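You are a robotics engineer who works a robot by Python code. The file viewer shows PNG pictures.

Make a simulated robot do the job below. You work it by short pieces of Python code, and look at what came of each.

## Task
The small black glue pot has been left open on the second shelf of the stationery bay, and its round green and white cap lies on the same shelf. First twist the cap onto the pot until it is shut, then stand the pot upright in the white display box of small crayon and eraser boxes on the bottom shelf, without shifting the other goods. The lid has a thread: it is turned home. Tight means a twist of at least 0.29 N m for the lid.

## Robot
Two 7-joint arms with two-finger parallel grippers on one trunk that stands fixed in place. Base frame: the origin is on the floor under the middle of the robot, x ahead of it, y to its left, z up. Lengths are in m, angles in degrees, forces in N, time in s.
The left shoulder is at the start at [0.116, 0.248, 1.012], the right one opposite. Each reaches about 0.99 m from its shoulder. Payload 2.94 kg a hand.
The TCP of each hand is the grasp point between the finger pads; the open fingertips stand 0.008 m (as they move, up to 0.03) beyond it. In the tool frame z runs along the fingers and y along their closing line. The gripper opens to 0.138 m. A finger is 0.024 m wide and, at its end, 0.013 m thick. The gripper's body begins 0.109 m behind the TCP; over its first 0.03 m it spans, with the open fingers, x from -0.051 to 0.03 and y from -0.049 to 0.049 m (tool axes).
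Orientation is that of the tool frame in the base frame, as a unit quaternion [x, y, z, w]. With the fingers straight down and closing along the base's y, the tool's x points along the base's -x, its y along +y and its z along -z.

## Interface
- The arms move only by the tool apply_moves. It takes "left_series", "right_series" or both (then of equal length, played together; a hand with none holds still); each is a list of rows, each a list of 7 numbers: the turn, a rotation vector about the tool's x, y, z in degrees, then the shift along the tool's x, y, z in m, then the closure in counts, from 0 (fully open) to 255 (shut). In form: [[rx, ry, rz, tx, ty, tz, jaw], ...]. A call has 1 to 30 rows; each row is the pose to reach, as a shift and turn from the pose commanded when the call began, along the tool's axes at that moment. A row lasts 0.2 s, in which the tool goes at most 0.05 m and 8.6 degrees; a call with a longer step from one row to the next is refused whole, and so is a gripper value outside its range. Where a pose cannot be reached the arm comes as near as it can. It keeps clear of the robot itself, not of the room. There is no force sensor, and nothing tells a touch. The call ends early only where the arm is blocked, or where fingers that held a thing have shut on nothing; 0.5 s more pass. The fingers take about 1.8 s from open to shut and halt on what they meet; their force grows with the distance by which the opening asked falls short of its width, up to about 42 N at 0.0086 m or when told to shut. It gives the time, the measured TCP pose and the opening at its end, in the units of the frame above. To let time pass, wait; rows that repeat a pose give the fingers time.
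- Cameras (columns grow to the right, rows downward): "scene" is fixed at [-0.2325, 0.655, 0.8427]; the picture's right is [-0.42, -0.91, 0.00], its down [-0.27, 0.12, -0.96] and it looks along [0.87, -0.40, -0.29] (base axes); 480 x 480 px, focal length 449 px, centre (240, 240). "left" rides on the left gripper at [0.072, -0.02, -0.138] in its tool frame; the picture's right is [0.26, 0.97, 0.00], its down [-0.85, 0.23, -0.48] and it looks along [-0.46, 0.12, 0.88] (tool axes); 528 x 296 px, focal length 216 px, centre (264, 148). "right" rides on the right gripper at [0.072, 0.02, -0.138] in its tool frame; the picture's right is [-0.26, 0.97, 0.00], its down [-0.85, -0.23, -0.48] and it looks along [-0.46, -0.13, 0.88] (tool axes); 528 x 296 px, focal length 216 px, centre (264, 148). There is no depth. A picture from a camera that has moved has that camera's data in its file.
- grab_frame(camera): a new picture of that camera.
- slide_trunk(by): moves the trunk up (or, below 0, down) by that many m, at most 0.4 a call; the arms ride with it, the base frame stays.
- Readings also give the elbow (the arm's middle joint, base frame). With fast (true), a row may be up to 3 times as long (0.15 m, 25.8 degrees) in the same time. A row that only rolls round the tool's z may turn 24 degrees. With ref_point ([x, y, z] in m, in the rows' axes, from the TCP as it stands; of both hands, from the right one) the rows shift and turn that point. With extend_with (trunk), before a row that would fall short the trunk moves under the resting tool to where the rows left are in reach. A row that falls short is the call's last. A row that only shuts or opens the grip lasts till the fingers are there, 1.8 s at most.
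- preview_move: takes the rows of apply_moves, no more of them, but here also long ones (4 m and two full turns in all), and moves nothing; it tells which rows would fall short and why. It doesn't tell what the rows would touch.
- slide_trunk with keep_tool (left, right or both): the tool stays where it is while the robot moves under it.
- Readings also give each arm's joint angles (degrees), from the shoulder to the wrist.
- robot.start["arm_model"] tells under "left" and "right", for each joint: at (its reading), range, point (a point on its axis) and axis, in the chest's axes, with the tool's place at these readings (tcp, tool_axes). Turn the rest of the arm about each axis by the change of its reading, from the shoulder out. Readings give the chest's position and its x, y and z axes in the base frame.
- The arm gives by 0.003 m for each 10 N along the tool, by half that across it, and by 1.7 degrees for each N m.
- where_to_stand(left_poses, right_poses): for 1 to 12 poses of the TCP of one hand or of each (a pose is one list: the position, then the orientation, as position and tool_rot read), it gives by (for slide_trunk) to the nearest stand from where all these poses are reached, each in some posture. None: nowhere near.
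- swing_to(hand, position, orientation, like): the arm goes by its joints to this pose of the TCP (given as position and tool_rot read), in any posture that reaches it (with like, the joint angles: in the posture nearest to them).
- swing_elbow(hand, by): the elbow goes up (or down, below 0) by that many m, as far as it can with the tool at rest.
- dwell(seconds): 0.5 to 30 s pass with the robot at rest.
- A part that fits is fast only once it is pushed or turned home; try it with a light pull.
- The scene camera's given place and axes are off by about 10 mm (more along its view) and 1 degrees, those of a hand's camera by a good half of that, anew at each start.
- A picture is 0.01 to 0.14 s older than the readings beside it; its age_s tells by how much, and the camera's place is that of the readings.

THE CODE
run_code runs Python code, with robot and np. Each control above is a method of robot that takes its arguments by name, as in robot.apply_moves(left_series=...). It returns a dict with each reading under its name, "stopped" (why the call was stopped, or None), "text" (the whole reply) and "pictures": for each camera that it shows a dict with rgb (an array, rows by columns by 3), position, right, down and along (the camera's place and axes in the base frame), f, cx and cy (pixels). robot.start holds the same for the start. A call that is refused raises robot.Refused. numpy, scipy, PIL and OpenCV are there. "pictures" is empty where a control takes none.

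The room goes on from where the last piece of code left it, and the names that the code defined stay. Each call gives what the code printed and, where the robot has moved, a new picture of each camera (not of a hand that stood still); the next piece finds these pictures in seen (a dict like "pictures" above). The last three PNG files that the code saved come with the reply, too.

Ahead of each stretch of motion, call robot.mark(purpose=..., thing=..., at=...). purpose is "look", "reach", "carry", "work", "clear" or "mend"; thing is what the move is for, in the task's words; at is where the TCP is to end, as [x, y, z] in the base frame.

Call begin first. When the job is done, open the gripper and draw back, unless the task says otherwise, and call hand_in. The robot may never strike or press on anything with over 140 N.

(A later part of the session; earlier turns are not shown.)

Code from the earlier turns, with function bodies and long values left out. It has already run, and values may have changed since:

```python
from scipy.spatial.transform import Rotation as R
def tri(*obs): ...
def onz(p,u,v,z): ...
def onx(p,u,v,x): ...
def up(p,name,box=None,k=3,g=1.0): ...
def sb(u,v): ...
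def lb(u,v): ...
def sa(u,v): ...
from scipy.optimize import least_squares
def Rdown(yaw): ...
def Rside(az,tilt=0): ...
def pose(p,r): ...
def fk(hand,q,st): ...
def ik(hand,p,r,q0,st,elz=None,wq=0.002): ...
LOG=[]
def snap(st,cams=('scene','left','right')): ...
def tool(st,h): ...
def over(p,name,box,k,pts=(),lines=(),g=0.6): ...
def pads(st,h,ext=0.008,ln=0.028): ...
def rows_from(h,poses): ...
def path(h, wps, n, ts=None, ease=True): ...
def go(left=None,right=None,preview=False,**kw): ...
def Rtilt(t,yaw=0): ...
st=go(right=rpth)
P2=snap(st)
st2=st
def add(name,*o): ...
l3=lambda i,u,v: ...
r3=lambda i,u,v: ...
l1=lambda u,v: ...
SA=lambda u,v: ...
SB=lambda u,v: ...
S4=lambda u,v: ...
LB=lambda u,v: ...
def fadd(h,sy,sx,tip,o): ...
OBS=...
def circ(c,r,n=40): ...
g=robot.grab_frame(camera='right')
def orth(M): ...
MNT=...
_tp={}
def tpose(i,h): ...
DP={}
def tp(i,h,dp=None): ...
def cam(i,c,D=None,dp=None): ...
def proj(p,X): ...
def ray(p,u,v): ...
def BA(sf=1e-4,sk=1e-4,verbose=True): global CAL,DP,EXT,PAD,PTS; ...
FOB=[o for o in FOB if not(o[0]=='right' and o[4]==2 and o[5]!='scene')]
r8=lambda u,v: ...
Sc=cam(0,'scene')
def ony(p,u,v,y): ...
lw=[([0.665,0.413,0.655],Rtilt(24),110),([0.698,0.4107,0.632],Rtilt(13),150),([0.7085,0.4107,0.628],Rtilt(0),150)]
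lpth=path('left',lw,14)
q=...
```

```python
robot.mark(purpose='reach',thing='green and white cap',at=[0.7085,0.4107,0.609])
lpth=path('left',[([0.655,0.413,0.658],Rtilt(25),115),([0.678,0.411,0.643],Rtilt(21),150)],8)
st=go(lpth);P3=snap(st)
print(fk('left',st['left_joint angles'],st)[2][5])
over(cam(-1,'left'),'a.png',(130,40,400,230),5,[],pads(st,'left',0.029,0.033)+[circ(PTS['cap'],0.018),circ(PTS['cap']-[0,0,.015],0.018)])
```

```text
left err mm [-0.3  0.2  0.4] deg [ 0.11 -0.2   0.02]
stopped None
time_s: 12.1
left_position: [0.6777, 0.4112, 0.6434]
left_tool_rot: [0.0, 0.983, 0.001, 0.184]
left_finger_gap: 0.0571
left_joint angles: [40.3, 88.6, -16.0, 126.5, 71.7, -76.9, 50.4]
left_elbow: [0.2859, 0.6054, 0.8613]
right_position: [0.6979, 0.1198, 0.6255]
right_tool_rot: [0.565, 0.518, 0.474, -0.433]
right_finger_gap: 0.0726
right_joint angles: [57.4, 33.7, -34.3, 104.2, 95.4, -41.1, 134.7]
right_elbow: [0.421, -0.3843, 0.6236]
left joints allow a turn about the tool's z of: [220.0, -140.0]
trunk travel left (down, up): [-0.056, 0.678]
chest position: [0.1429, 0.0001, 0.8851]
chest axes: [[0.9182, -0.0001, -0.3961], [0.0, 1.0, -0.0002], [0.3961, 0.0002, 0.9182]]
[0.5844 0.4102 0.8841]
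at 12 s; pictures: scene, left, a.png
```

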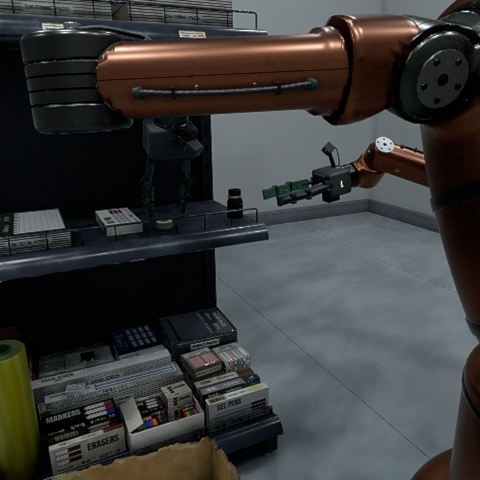

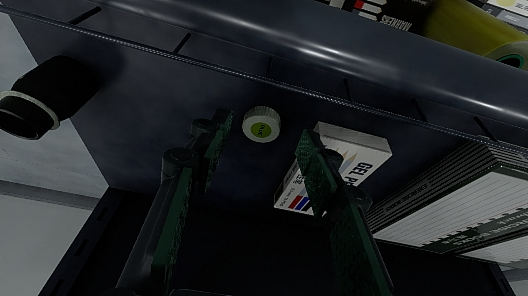

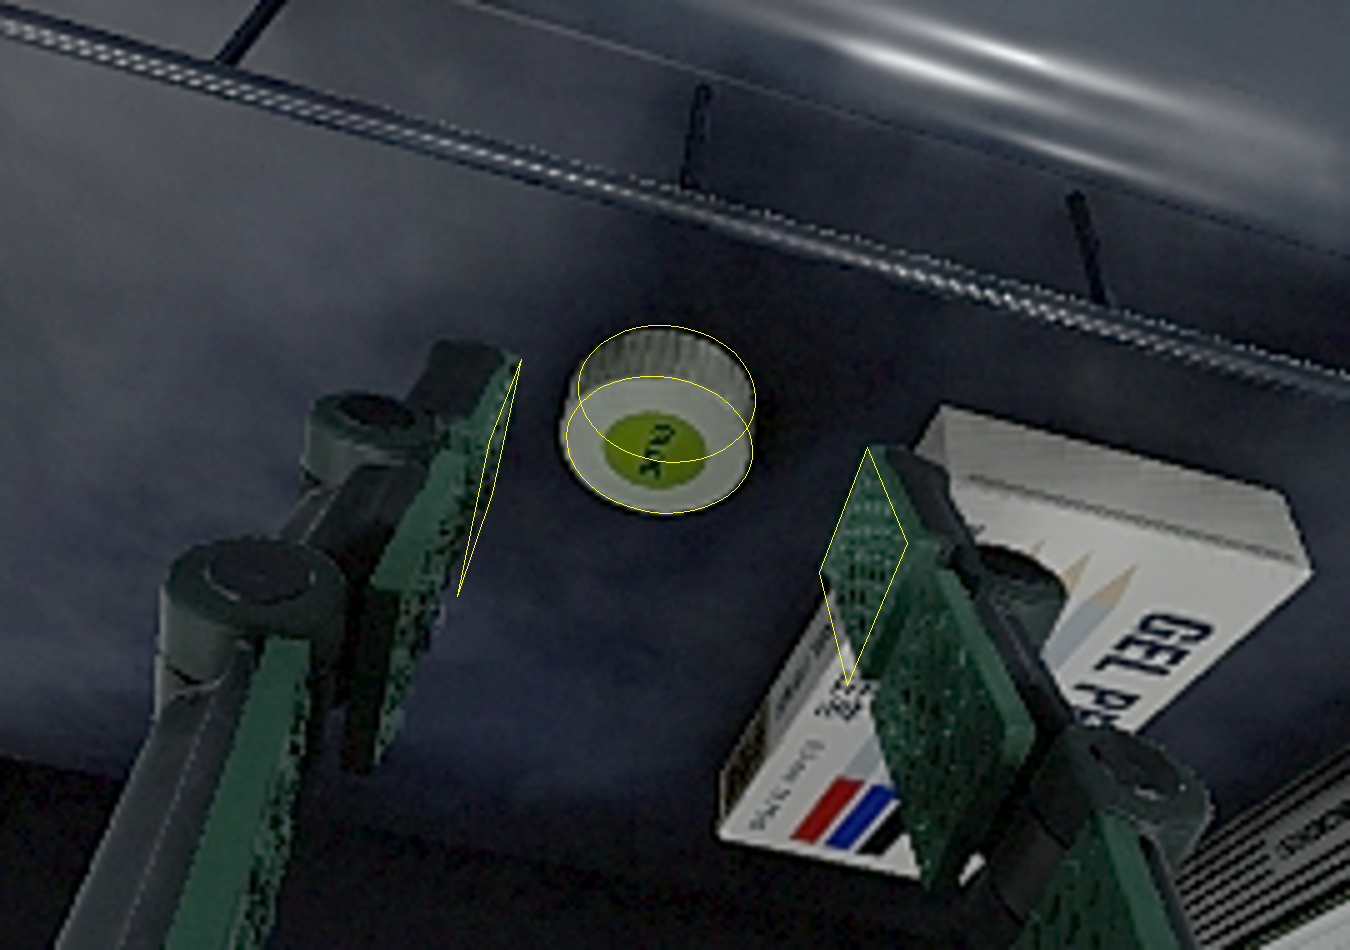

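```python
l5=lambda u,v:(3,'left',130+u/5,40+v/5)
add('cap',l5(654,449));add('gFL',l5(1312,574));add('gBR',l5(718,836));add('post5',l5(1075,195))
lpth=path('left',[([0.700,0.4103,0.630],Rtilt(10),150),([0.7085,0.410,0.620],Rtilt(0),153),([0.7085,0.410,0.6095],Rtilt(0),160)],10,ts=[0,.4,.78,1])
st=go(lpth);P4=snap(st)
print(fk('left',st['left_joint angles'],st)[2][5])
over(cam(-1,'left'),'a.png',(180,60,350,190),8,[],pads(st,'left',0.0295,0.033)+[circ(PTS['cap'],0.018),circ(PTS['cap']-[0,0,.015],0.018)])
over(cam(-1,'scene'),'b.png',(120,170,220,250),12,[],[])
```

```text
left err mm [0.  0.1 0.1] deg [ 0.23  0.   -0.11]
stopped None
time_s: 15.3
left_position: [0.7085, 0.4101, 0.6096]
left_tool_rot: [0.001, 1.0, 0.002, 0.0]
left_finger_gap: 0.052
left_joint angles: [63.7, 73.3, -31.0, 103.5, 80.8, -99.9, 40.0]
left_elbow: [0.3876, 0.5545, 0.8143]
right_position: [0.6979, 0.1199, 0.6253]
right_tool_rot: [0.564, 0.519, 0.474, -0.435]
right_finger_gap: 0.0726
right_joint angles: [57.4, 33.6, -34.3, 104.2, 95.4, -41.1, 134.6]
right_elbow: [0.4212, -0.3837, 0.6213]
left joints allow a turn about the tool's z of: [210.0, -130.0]
trunk travel left (down, up): [-0.056, 0.678]
chest position: [0.1429, 0.0001, 0.8851]
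chest axes: [[0.9181, -0.0001, -0.3962], [0.0, 1.0, -0.0002], [0.3962, 0.0002, 0.9181]]
[0.7083 0.409  0.8672]
at 15 s; pictures: scene, left, a.png, b.png
```

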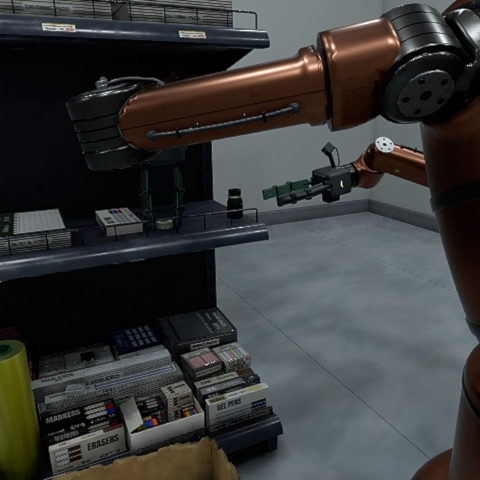

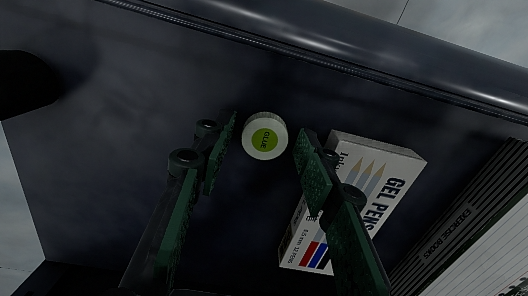

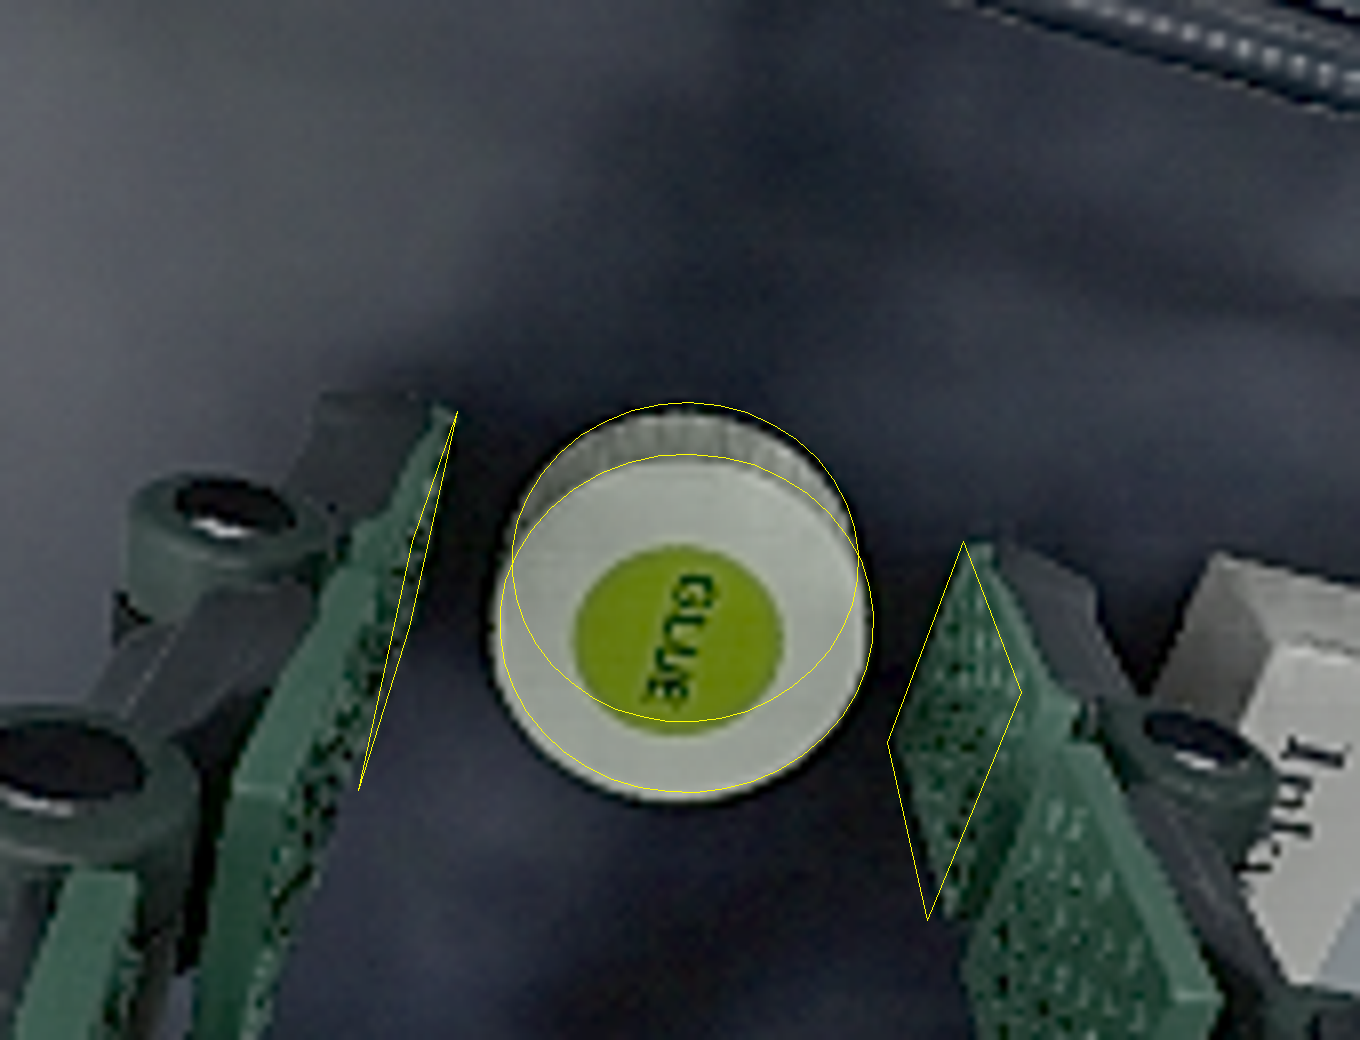

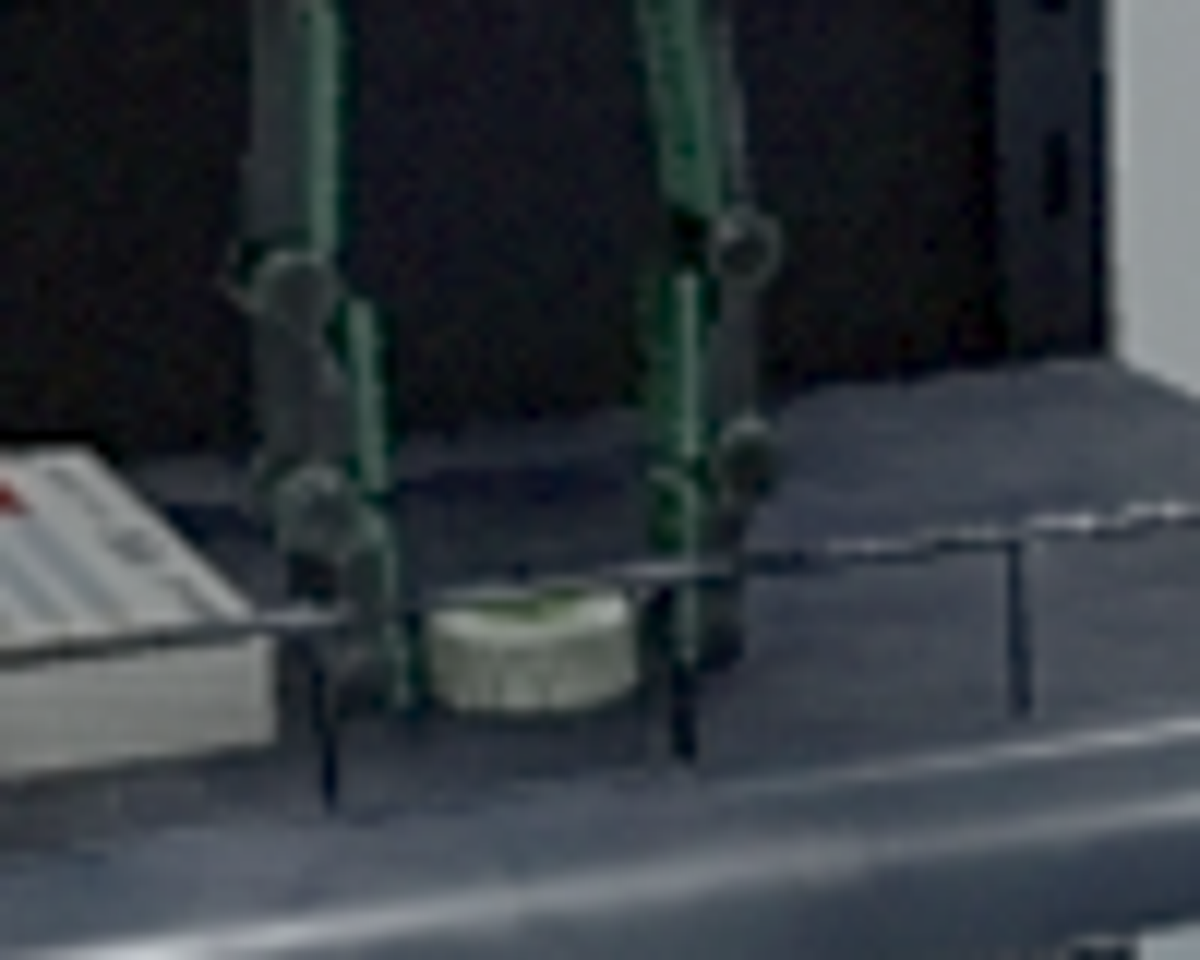

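```python
add('cap',(4,'left',180+679/8,60+637/8))
st=go([(np.array([0.7092,0.410,0.6092]),Rdown(0),180),(np.array([0.7092,0.410,0.6092]),Rdown(0),255)])
rg=Rside(88,10);pg=np.array([0.711,0.2348,0.599])-rg.apply([0,0,0.012])
robot.mark(purpose='reach',thing='black glue pot',at=[float(v) for v in pg])
rpth=path('right',[([0.709,0.172,0.606],rg,148),(pg,rg,152)],9)
st=go(right=rpth);P5=snap(st)
pt=PTS['pot']
over(cam(-1,'left'),'a.png',(180,60,350,190),8,[],pads(st,'left',0.0295,0.033)+[circ(PTS['cap'],0.018),circ(PTS['cap']-[0,0,.015],0.018)])
over(cam(-1,'right'),'b.png',(170,30,360,200),7,[],pads(st,'right',0.029,0.033)+[circ(pt,0.0145),circ([pt[0],pt[1],0.576],0.018)])
over(cam(-1,'scene'),'c.png',(130,160,300,250),9,[],[])
```

```text
left err mm [0.9 0.4 0.4] deg [ 0.23  0.   -0.11]
stopped None
time_s: 16.6
left_position: [0.7101, 0.4104, 0.6096]
left_tool_rot: [0.001, 1.0, 0.002, 0.0]
left_finger_gap: 0.0365
left_joint angles: [63.9, 73.2, -31.0, 103.3, 80.9, -99.9, 39.9]
left_elbow: [0.3876, 0.5545, 0.8143]
right_position: [0.6979, 0.1199, 0.6253]
right_tool_rot: [0.564, 0.518, 0.474, -0.434]
right_finger_gap: 0.0726
right_joint angles: [57.4, 33.6, -34.3, 104.2, 95.4, -41.1, 134.6]
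right_elbow: [0.4212, -0.3837, 0.6213]
left joints allow a turn about the tool's z of: [210.0, -130.0]
trunk travel left (down, up): [-0.056, 0.678]
chest position: [0.1429, -0.0, 0.8851]
chest axes: [[0.9182, 0.0, -0.3962], [0.0, 1.0, -0.0002], [0.3962, 0.0002, 0.9182]]
right err mm [-1.3 -0.5 -1.4] deg [ 0.07 -0.03 -0.36]
stopped None
time_s: 19.0
left_position: [0.71, 0.4104, 0.6096]
left_tool_rot: [0.001, 1.0, 0.001, 0.0]
left_finger_gap: 0.0365
left_joint angles: [63.9, 73.3, -31.0, 103.3, 80.9, -99.9, 39.9]
left_elbow: [0.3876, 0.5545, 0.8143]
right_position: [0.7093, 0.2225, 0.5997]
right_tool_rot: [0.552, 0.53, 0.464, -0.445]
right_finger_gap: 0.0553
right_joint angles: [64.7, 20.7, -38.8, 89.1, 94.1, -40.7, 129.2]
right_elbow: [0.4526, -0.2914, 0.6223]
right joints allow a turn about the tool's z of: [40.0, -300.0]
trunk travel left (down, up): [-0.056, 0.678]
chest position: [0.1429, 0.0001, 0.8851]
chest axes: [[0.9182, -0.0001, -0.3962], [0.0, 1.0, -0.0002], [0.3962, 0.0002, 0.9182]]
at 19 s; pictures: scene, right, left, a.png, b.png, c.png
```

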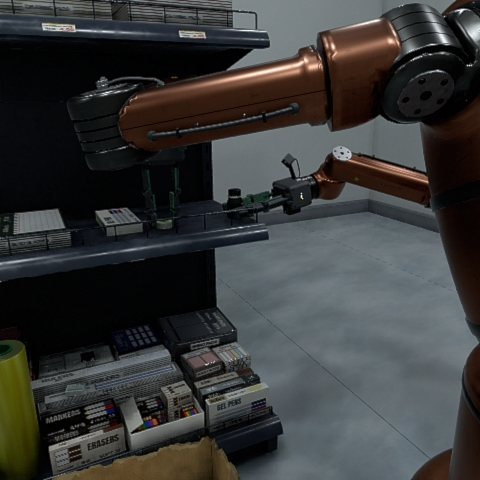

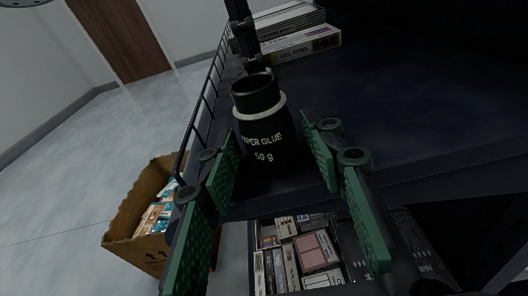

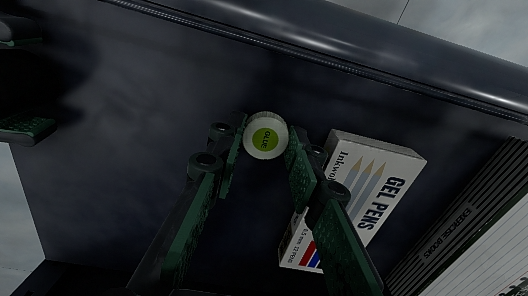

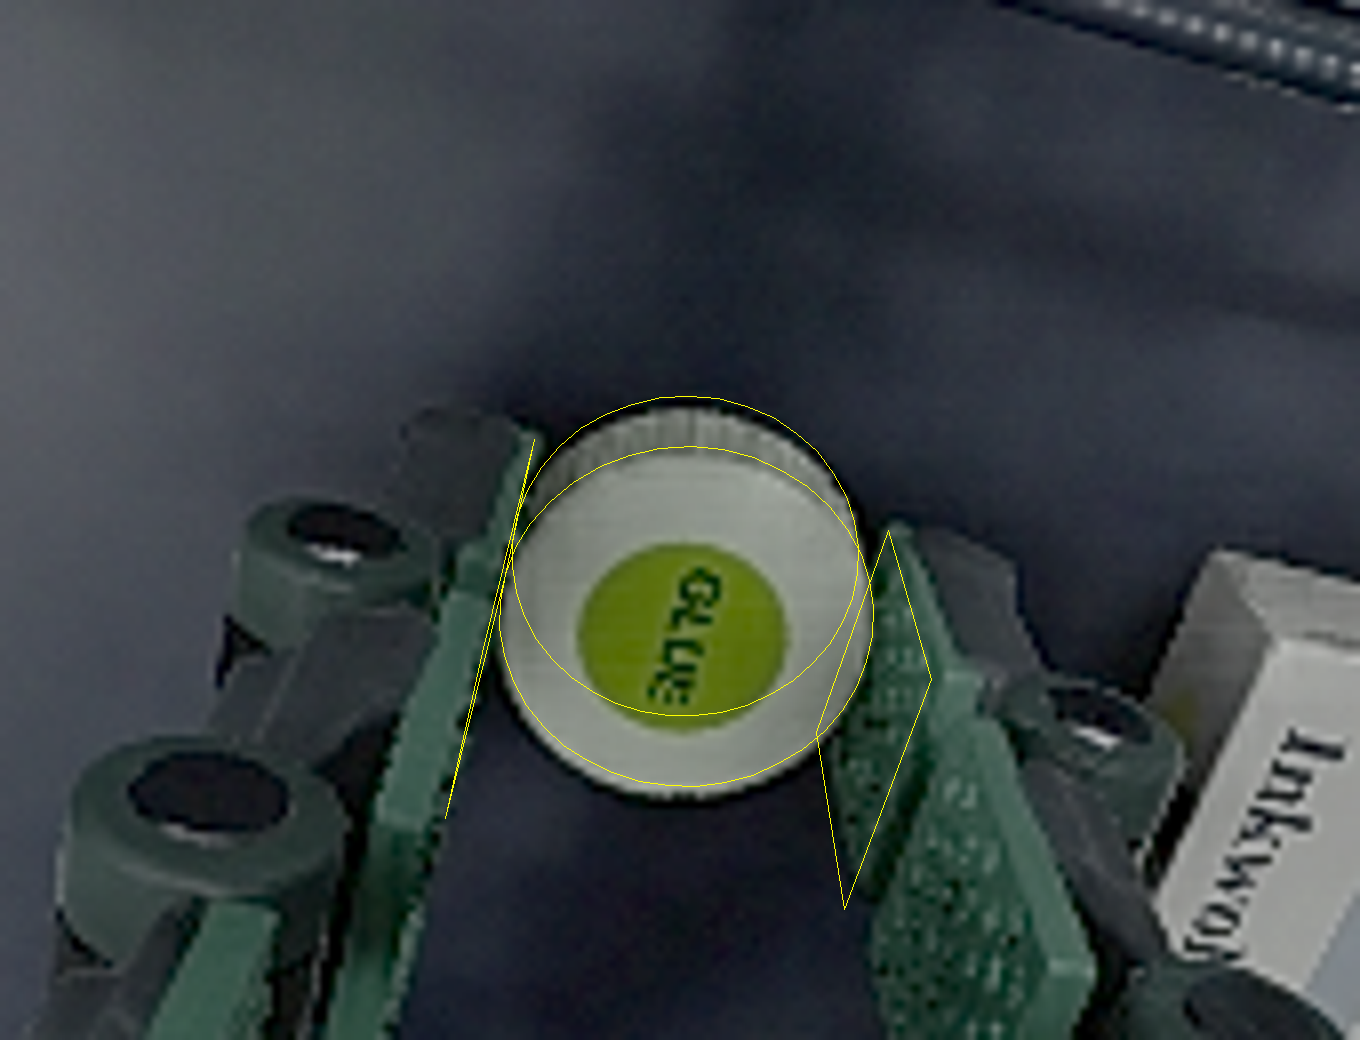

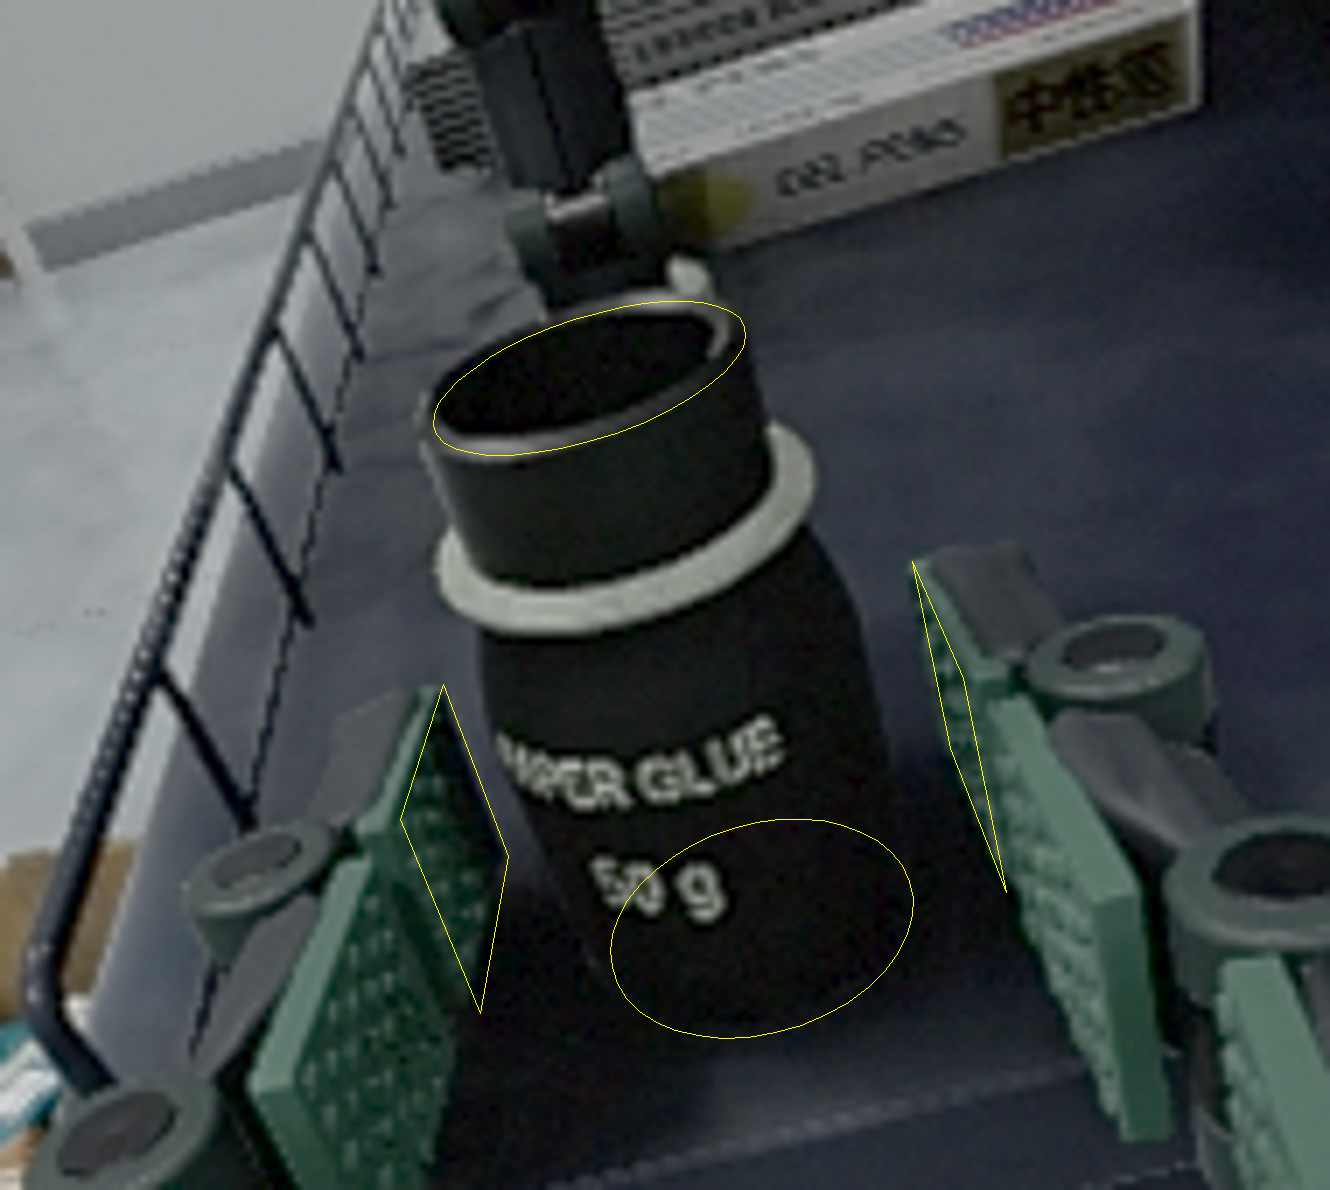

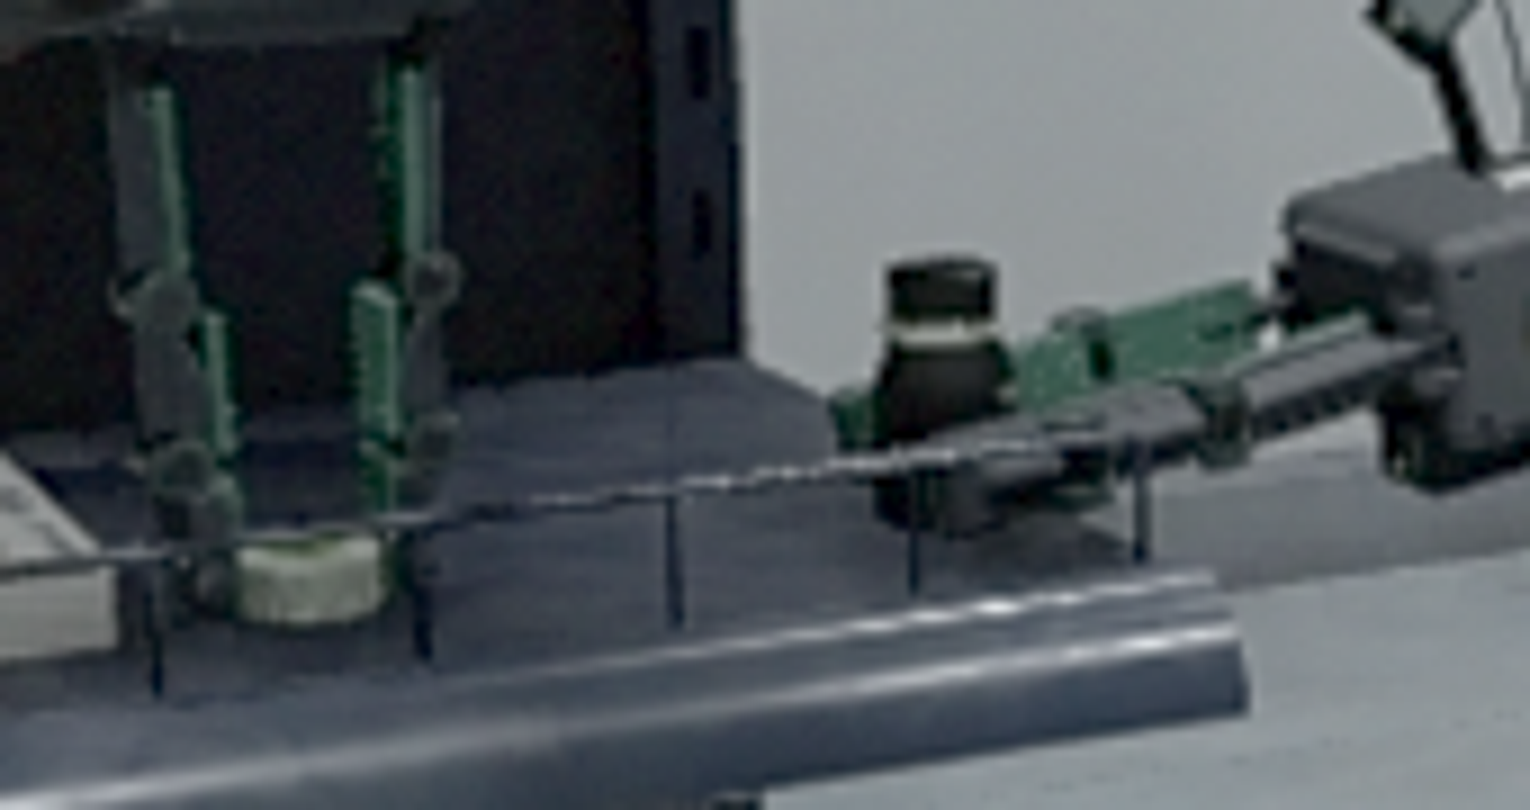

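```python
add('pot',(5,'right',170+580/7,30+376/7));add('gBR',(5,'right',170+1197/7,30+6/7));add('post2',(5,'right',170+250/7,30+822/7));add('post3',(5,'right',170+308/7,30+620/7))
st=go(right=[(pg+[0.0005,0,0],rg,172),(pg+[0.0005,0,0],rg,255)]);P6=snap(st)
over(cam(-1,'right'),'b.png',(170,30,360,200),7,[],pads(st,'right',0.03,0.033)+[circ(pt,0.0145),circ([pt[0],pt[1],0.576],0.018)])
C=np.array([0.60,0.10]);rc=Rside(75,10)
pc=np.array([C[0],C[1],0.599-0.070])-rc.apply([0,0,0.012])
rpth=path('right',[(pg+[0,-0.008,0.016],rg,255),(pg+[-0.008,-0.08,0.016],Rside(85,10),255),(pc,rc,255)],16,ts=[0,.16,.46,1])
lpth=path('left',[([0.708,0.402,0.621],Rdown(0),255),([0.70,0.29,0.622],Rdown(35),255),([0.692,0.17,0.622],Rdown(70),255),([C[0],C[1],0.622],Rdown(95),255)],22,ts=[0,.12,.42,.72,1])
for h,pth in(('right',rpth),('left',lpth)):
    q=np.array(st[h+'_joint angles'])
    for p,r,j in pth[1::2]:
        q,err,pts=ik(h,p,r,q,st);print(h,p,q.round(),'elbow',pts[3])
print(go(right=rpth,preview=True)['text'],go(lpth,preview=True)['text'])
print(proj(Sc,[C[0],C[1],0.575]))
```

```text
right err mm [-1.7  0.  -0.6] deg [ 0.13  0.05 -0.08]
stopped None
time_s: 20.6
left_position: [0.7101, 0.4104, 0.6096]
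left_tool_rot: [0.001, 1.0, 0.001, 0.0]
left_finger_gap: 0.0365
left_joint angles: [63.9, 73.3, -31.0, 103.3, 80.9, -99.9, 39.9]
left_elbow: [0.3876, 0.5545, 0.8143]
right_position: [0.7094, 0.223, 0.6005]
right_tool_rot: [0.551, 0.531, 0.463, -0.447]
right_finger_gap: 0.0372
right_joint angles: [64.8, 20.8, -38.8, 89.1, 94.1, -40.8, 129.4]
right_elbow: [0.4526, -0.2914, 0.6223]
right joints allow a turn about the tool's z of: [40.0, -300.0]
trunk travel left (down, up): [-0.056, 0.678]
chest position: [0.1429, 0.0001, 0.8851]
chest axes: [[0.9181, -0.0001, -0.3963], [0.0, 1.0, -0.0002], [0.3963, 0.0002, 0.9181]]
right [0.7109 0.2203 0.6122] [ 65.  21. -39.  90.  94. -41. 131.] elbow [ 0.4567 -0.2928  0.6266]
right [0.7102 0.2093 0.6171] [ 65.  23. -38.  92.  93. -41. 132.] elbow [ 0.4544 -0.3035  0.6265]
right [0.707  0.1708 0.6171] [ 61.  27. -37.  97.  94. -41. 134.] elbow [ 0.4403 -0.3366  0.6217]
right [0.7003 0.1371 0.6165] [ 58.  31. -35. 102.  93. -40. 135.] elbow [ 0.423  -0.3666  0.6174]
right [0.6815 0.1157 0.6034] [ 53.  34. -36. 108.  87. -37. 139.] elbow [ 0.3949 -0.3897  0.605 ]
right [0.6525 0.0997 0.5791] [ 46.  35. -36. 114.  81. -34. 142.] elbow [ 0.3565 -0.4067  0.5875]
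right [0.6216 0.0912 0.5523] [ 39.  34. -37. 117.  74. -31. 143.] elbow [ 0.3161 -0.4141  0.5701]
right [0.5969 0.0886 0.5311] [ 34.  33. -38. 119.  69. -30. 143.] elbow [ 0.2838 -0.4147  0.5576]
left [0.7088 0.4078 0.6165] [  64.   73.  -31.  104.   81. -100.   40.] elbow [0.3865 0.5547 0.8158]
left [0.7078 0.4001 0.6211] [  65.   73.  -31.  104.   82. -101.   43.] elbow [0.3891 0.553  0.8159]
left [0.7057 0.3741 0.6216] [  66.   71.  -31.  106.   81. -102.   58.] elbow [0.3981 0.5452 0.8086]
left [0.7026 0.3283 0.6219] [  68.   67.  -32.  109.   80. -105.   76.] elbow [0.4162 0.5281 0.7962]
left [0.6994 0.2808 0.622 ] [  70.   62.  -34.  111.   79. -107.   94.] elbow [0.4366 0.5055 0.7829]
left [0.6971 0.2327 0.622 ] [  73.   57.  -35.  112.   77. -110.  113.] elbow [0.4582 0.4772 0.77  ]
left [0.6942 0.1876 0.622 ] [  75.   51.  -37.  112.   76. -112.  130.] elbow [0.4771 0.4467 0.7586]
left [0.6856 0.1544 0.622 ] [  76.   47.  -38.  113.   74. -113.  145.] elbow [0.4877 0.424  0.7492]
left [0.6588 0.1291 0.622 ] [  76.   46.  -39.  117.   76. -114.  159.] elbow [0.4905 0.4165 0.7456]
left [0.6266 0.1111 0.622 ] [  76.   46.  -40.  122.   77. -114.  171.] elbow [0.4893 0.4154 0.7417]
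left [0.6   0.1   0.622] [  71.   45.  -37.  124.   75. -114.  171.] elbow [0.4762 0.4182 0.7196]
every row is in reach every row is in reach
[308.0232 222.1035]
at 21 s; pictures: scene, right, b.png
```

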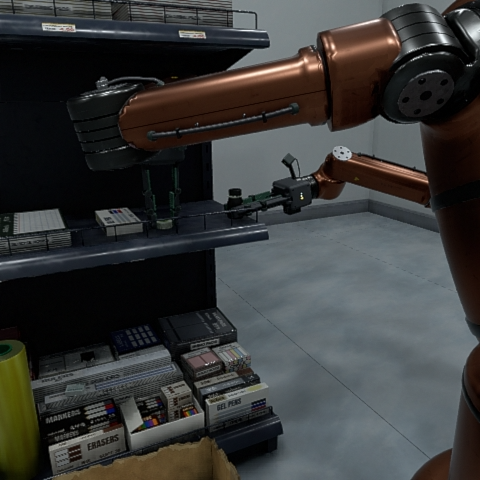

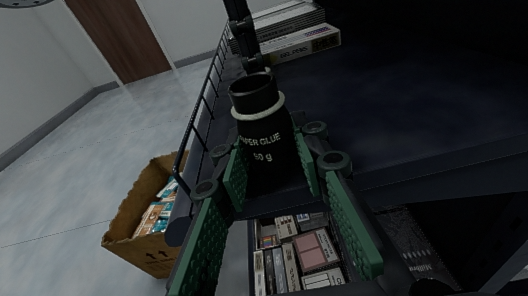

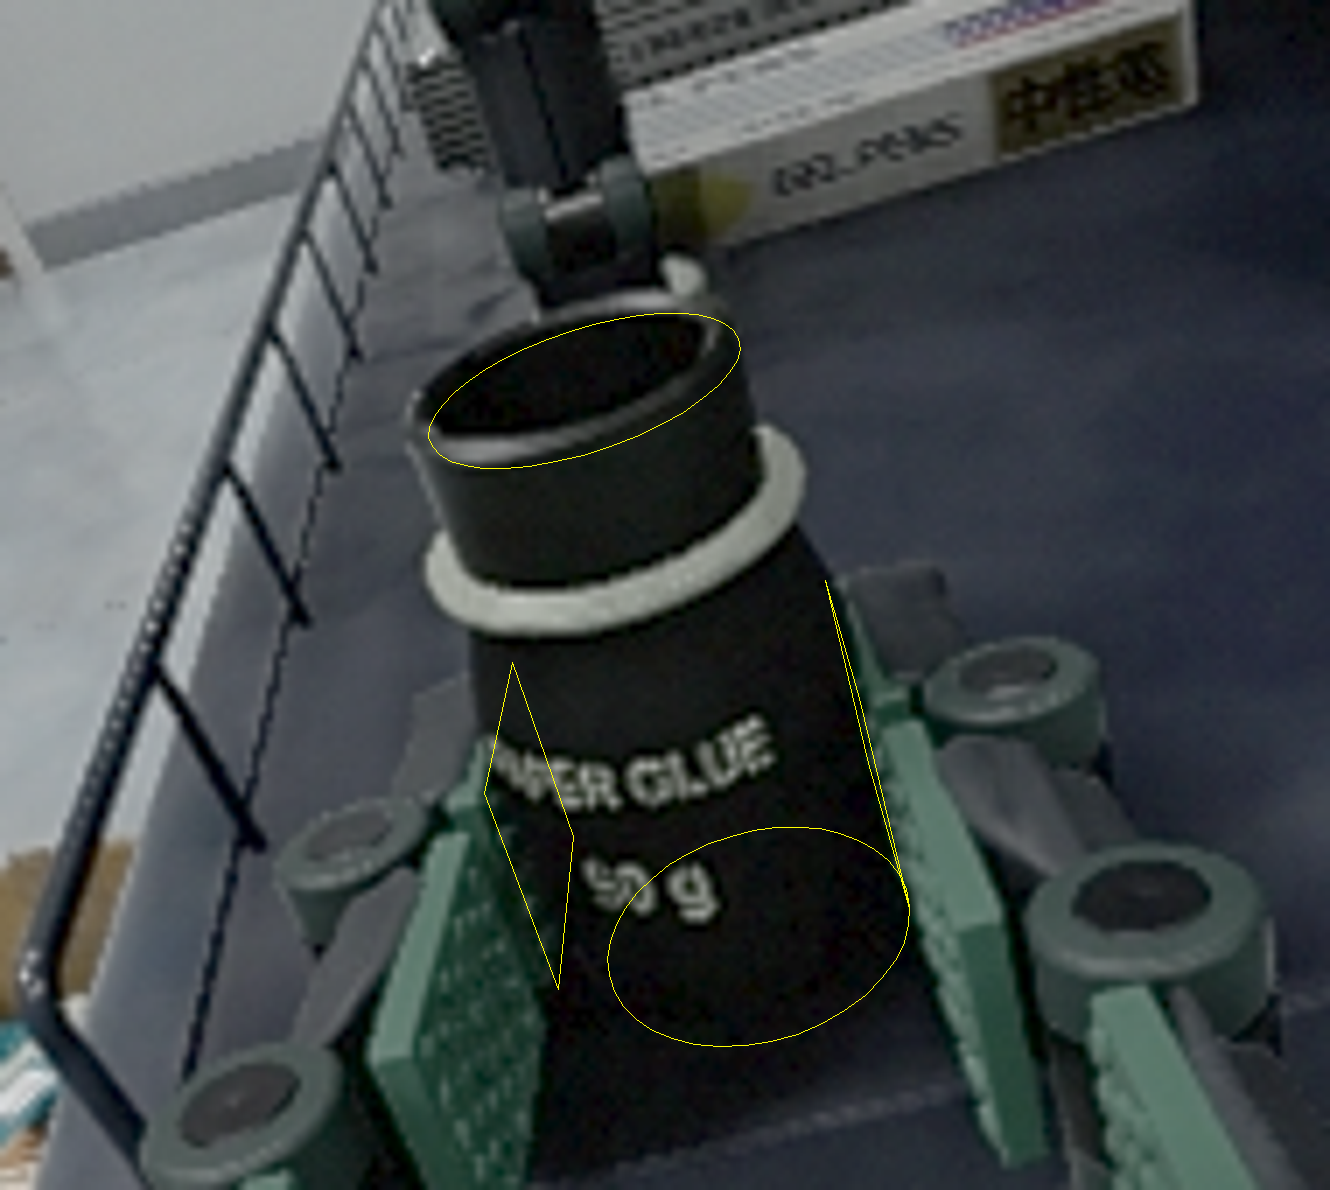

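```python
lpth=path('left',[([0.708,0.402,0.621],Rdown(0),255),([0.70,0.29,0.622],Rdown(30),255),([0.692,0.165,0.622],Rdown(60),255),([C[0],C[1],0.622],Rdown(82),255)],23,ts=[0,.13,.42,.72,1])
rpth=path('right',[(pg+[0,-0.008,0.016],rg,255),(pg+[-0.008,-0.08,0.016],Rside(85,10),255),(pc,rc,255)],17,ts=[0,.16,.46,1])
rpth=rpth+[rpth[-1]]*(len(lpth)-len(rpth))
print(go(lpth,rpth,preview=True)['text'])
robot.mark(purpose='carry',thing='green and white cap, to the glue pot',at=[0.60,0.10,0.622])
st=go(lpth,rpth);P7=snap(st)
over(cam(-1,'left'),'a.png',(160,40,380,200),6)
over(cam(-1,'right'),'b.png',(160,0,360,170),7)
over(cam(-1,'scene'),'c.png',(250,160,400,280),9)
```

```text
every row is in reach
left err mm [-1.3  1.4  0.7] deg [ 0.09  0.08 -0.11]
right err mm [-1.9  0.6 -0.9] deg [-0.01  0.03  0.17]
stopped None
time_s: 25.7
left_position: [0.5987, 0.1014, 0.6227]
left_tool_rot: [-0.655, 0.755, 0.001, 0.0]
left_finger_gap: 0.0365
left_joint angles: [88.0, 55.3, -56.4, 128.2, 85.1, -99.8, 171.9]
left_elbow: [0.5017, 0.4385, 0.8232]
right_position: [0.595, 0.0892, 0.5302]
right_tool_rot: [0.607, 0.467, 0.509, -0.392]
right_finger_gap: 0.0372
right_joint angles: [35.4, 34.8, -40.0, 119.5, 68.7, -27.7, 144.9]
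right_elbow: [0.2873, -0.4217, 0.5634]
left joints allow a turn about the tool's z of: [340.0, 0.0]
right joints allow a turn about the tool's z of: [50.0, -360.0]
trunk travel left (down, up): [-0.056, 0.678]
chest position: [0.1445, -0.0005, 0.8835]
chest axes: [[0.9176, 0.0, -0.3975], [0.0, 1.0, -0.0001], [0.3975, 0.0001, 0.9176]]
at 26 s; pictures: scene, right, left, a.png, b.png, c.png
```

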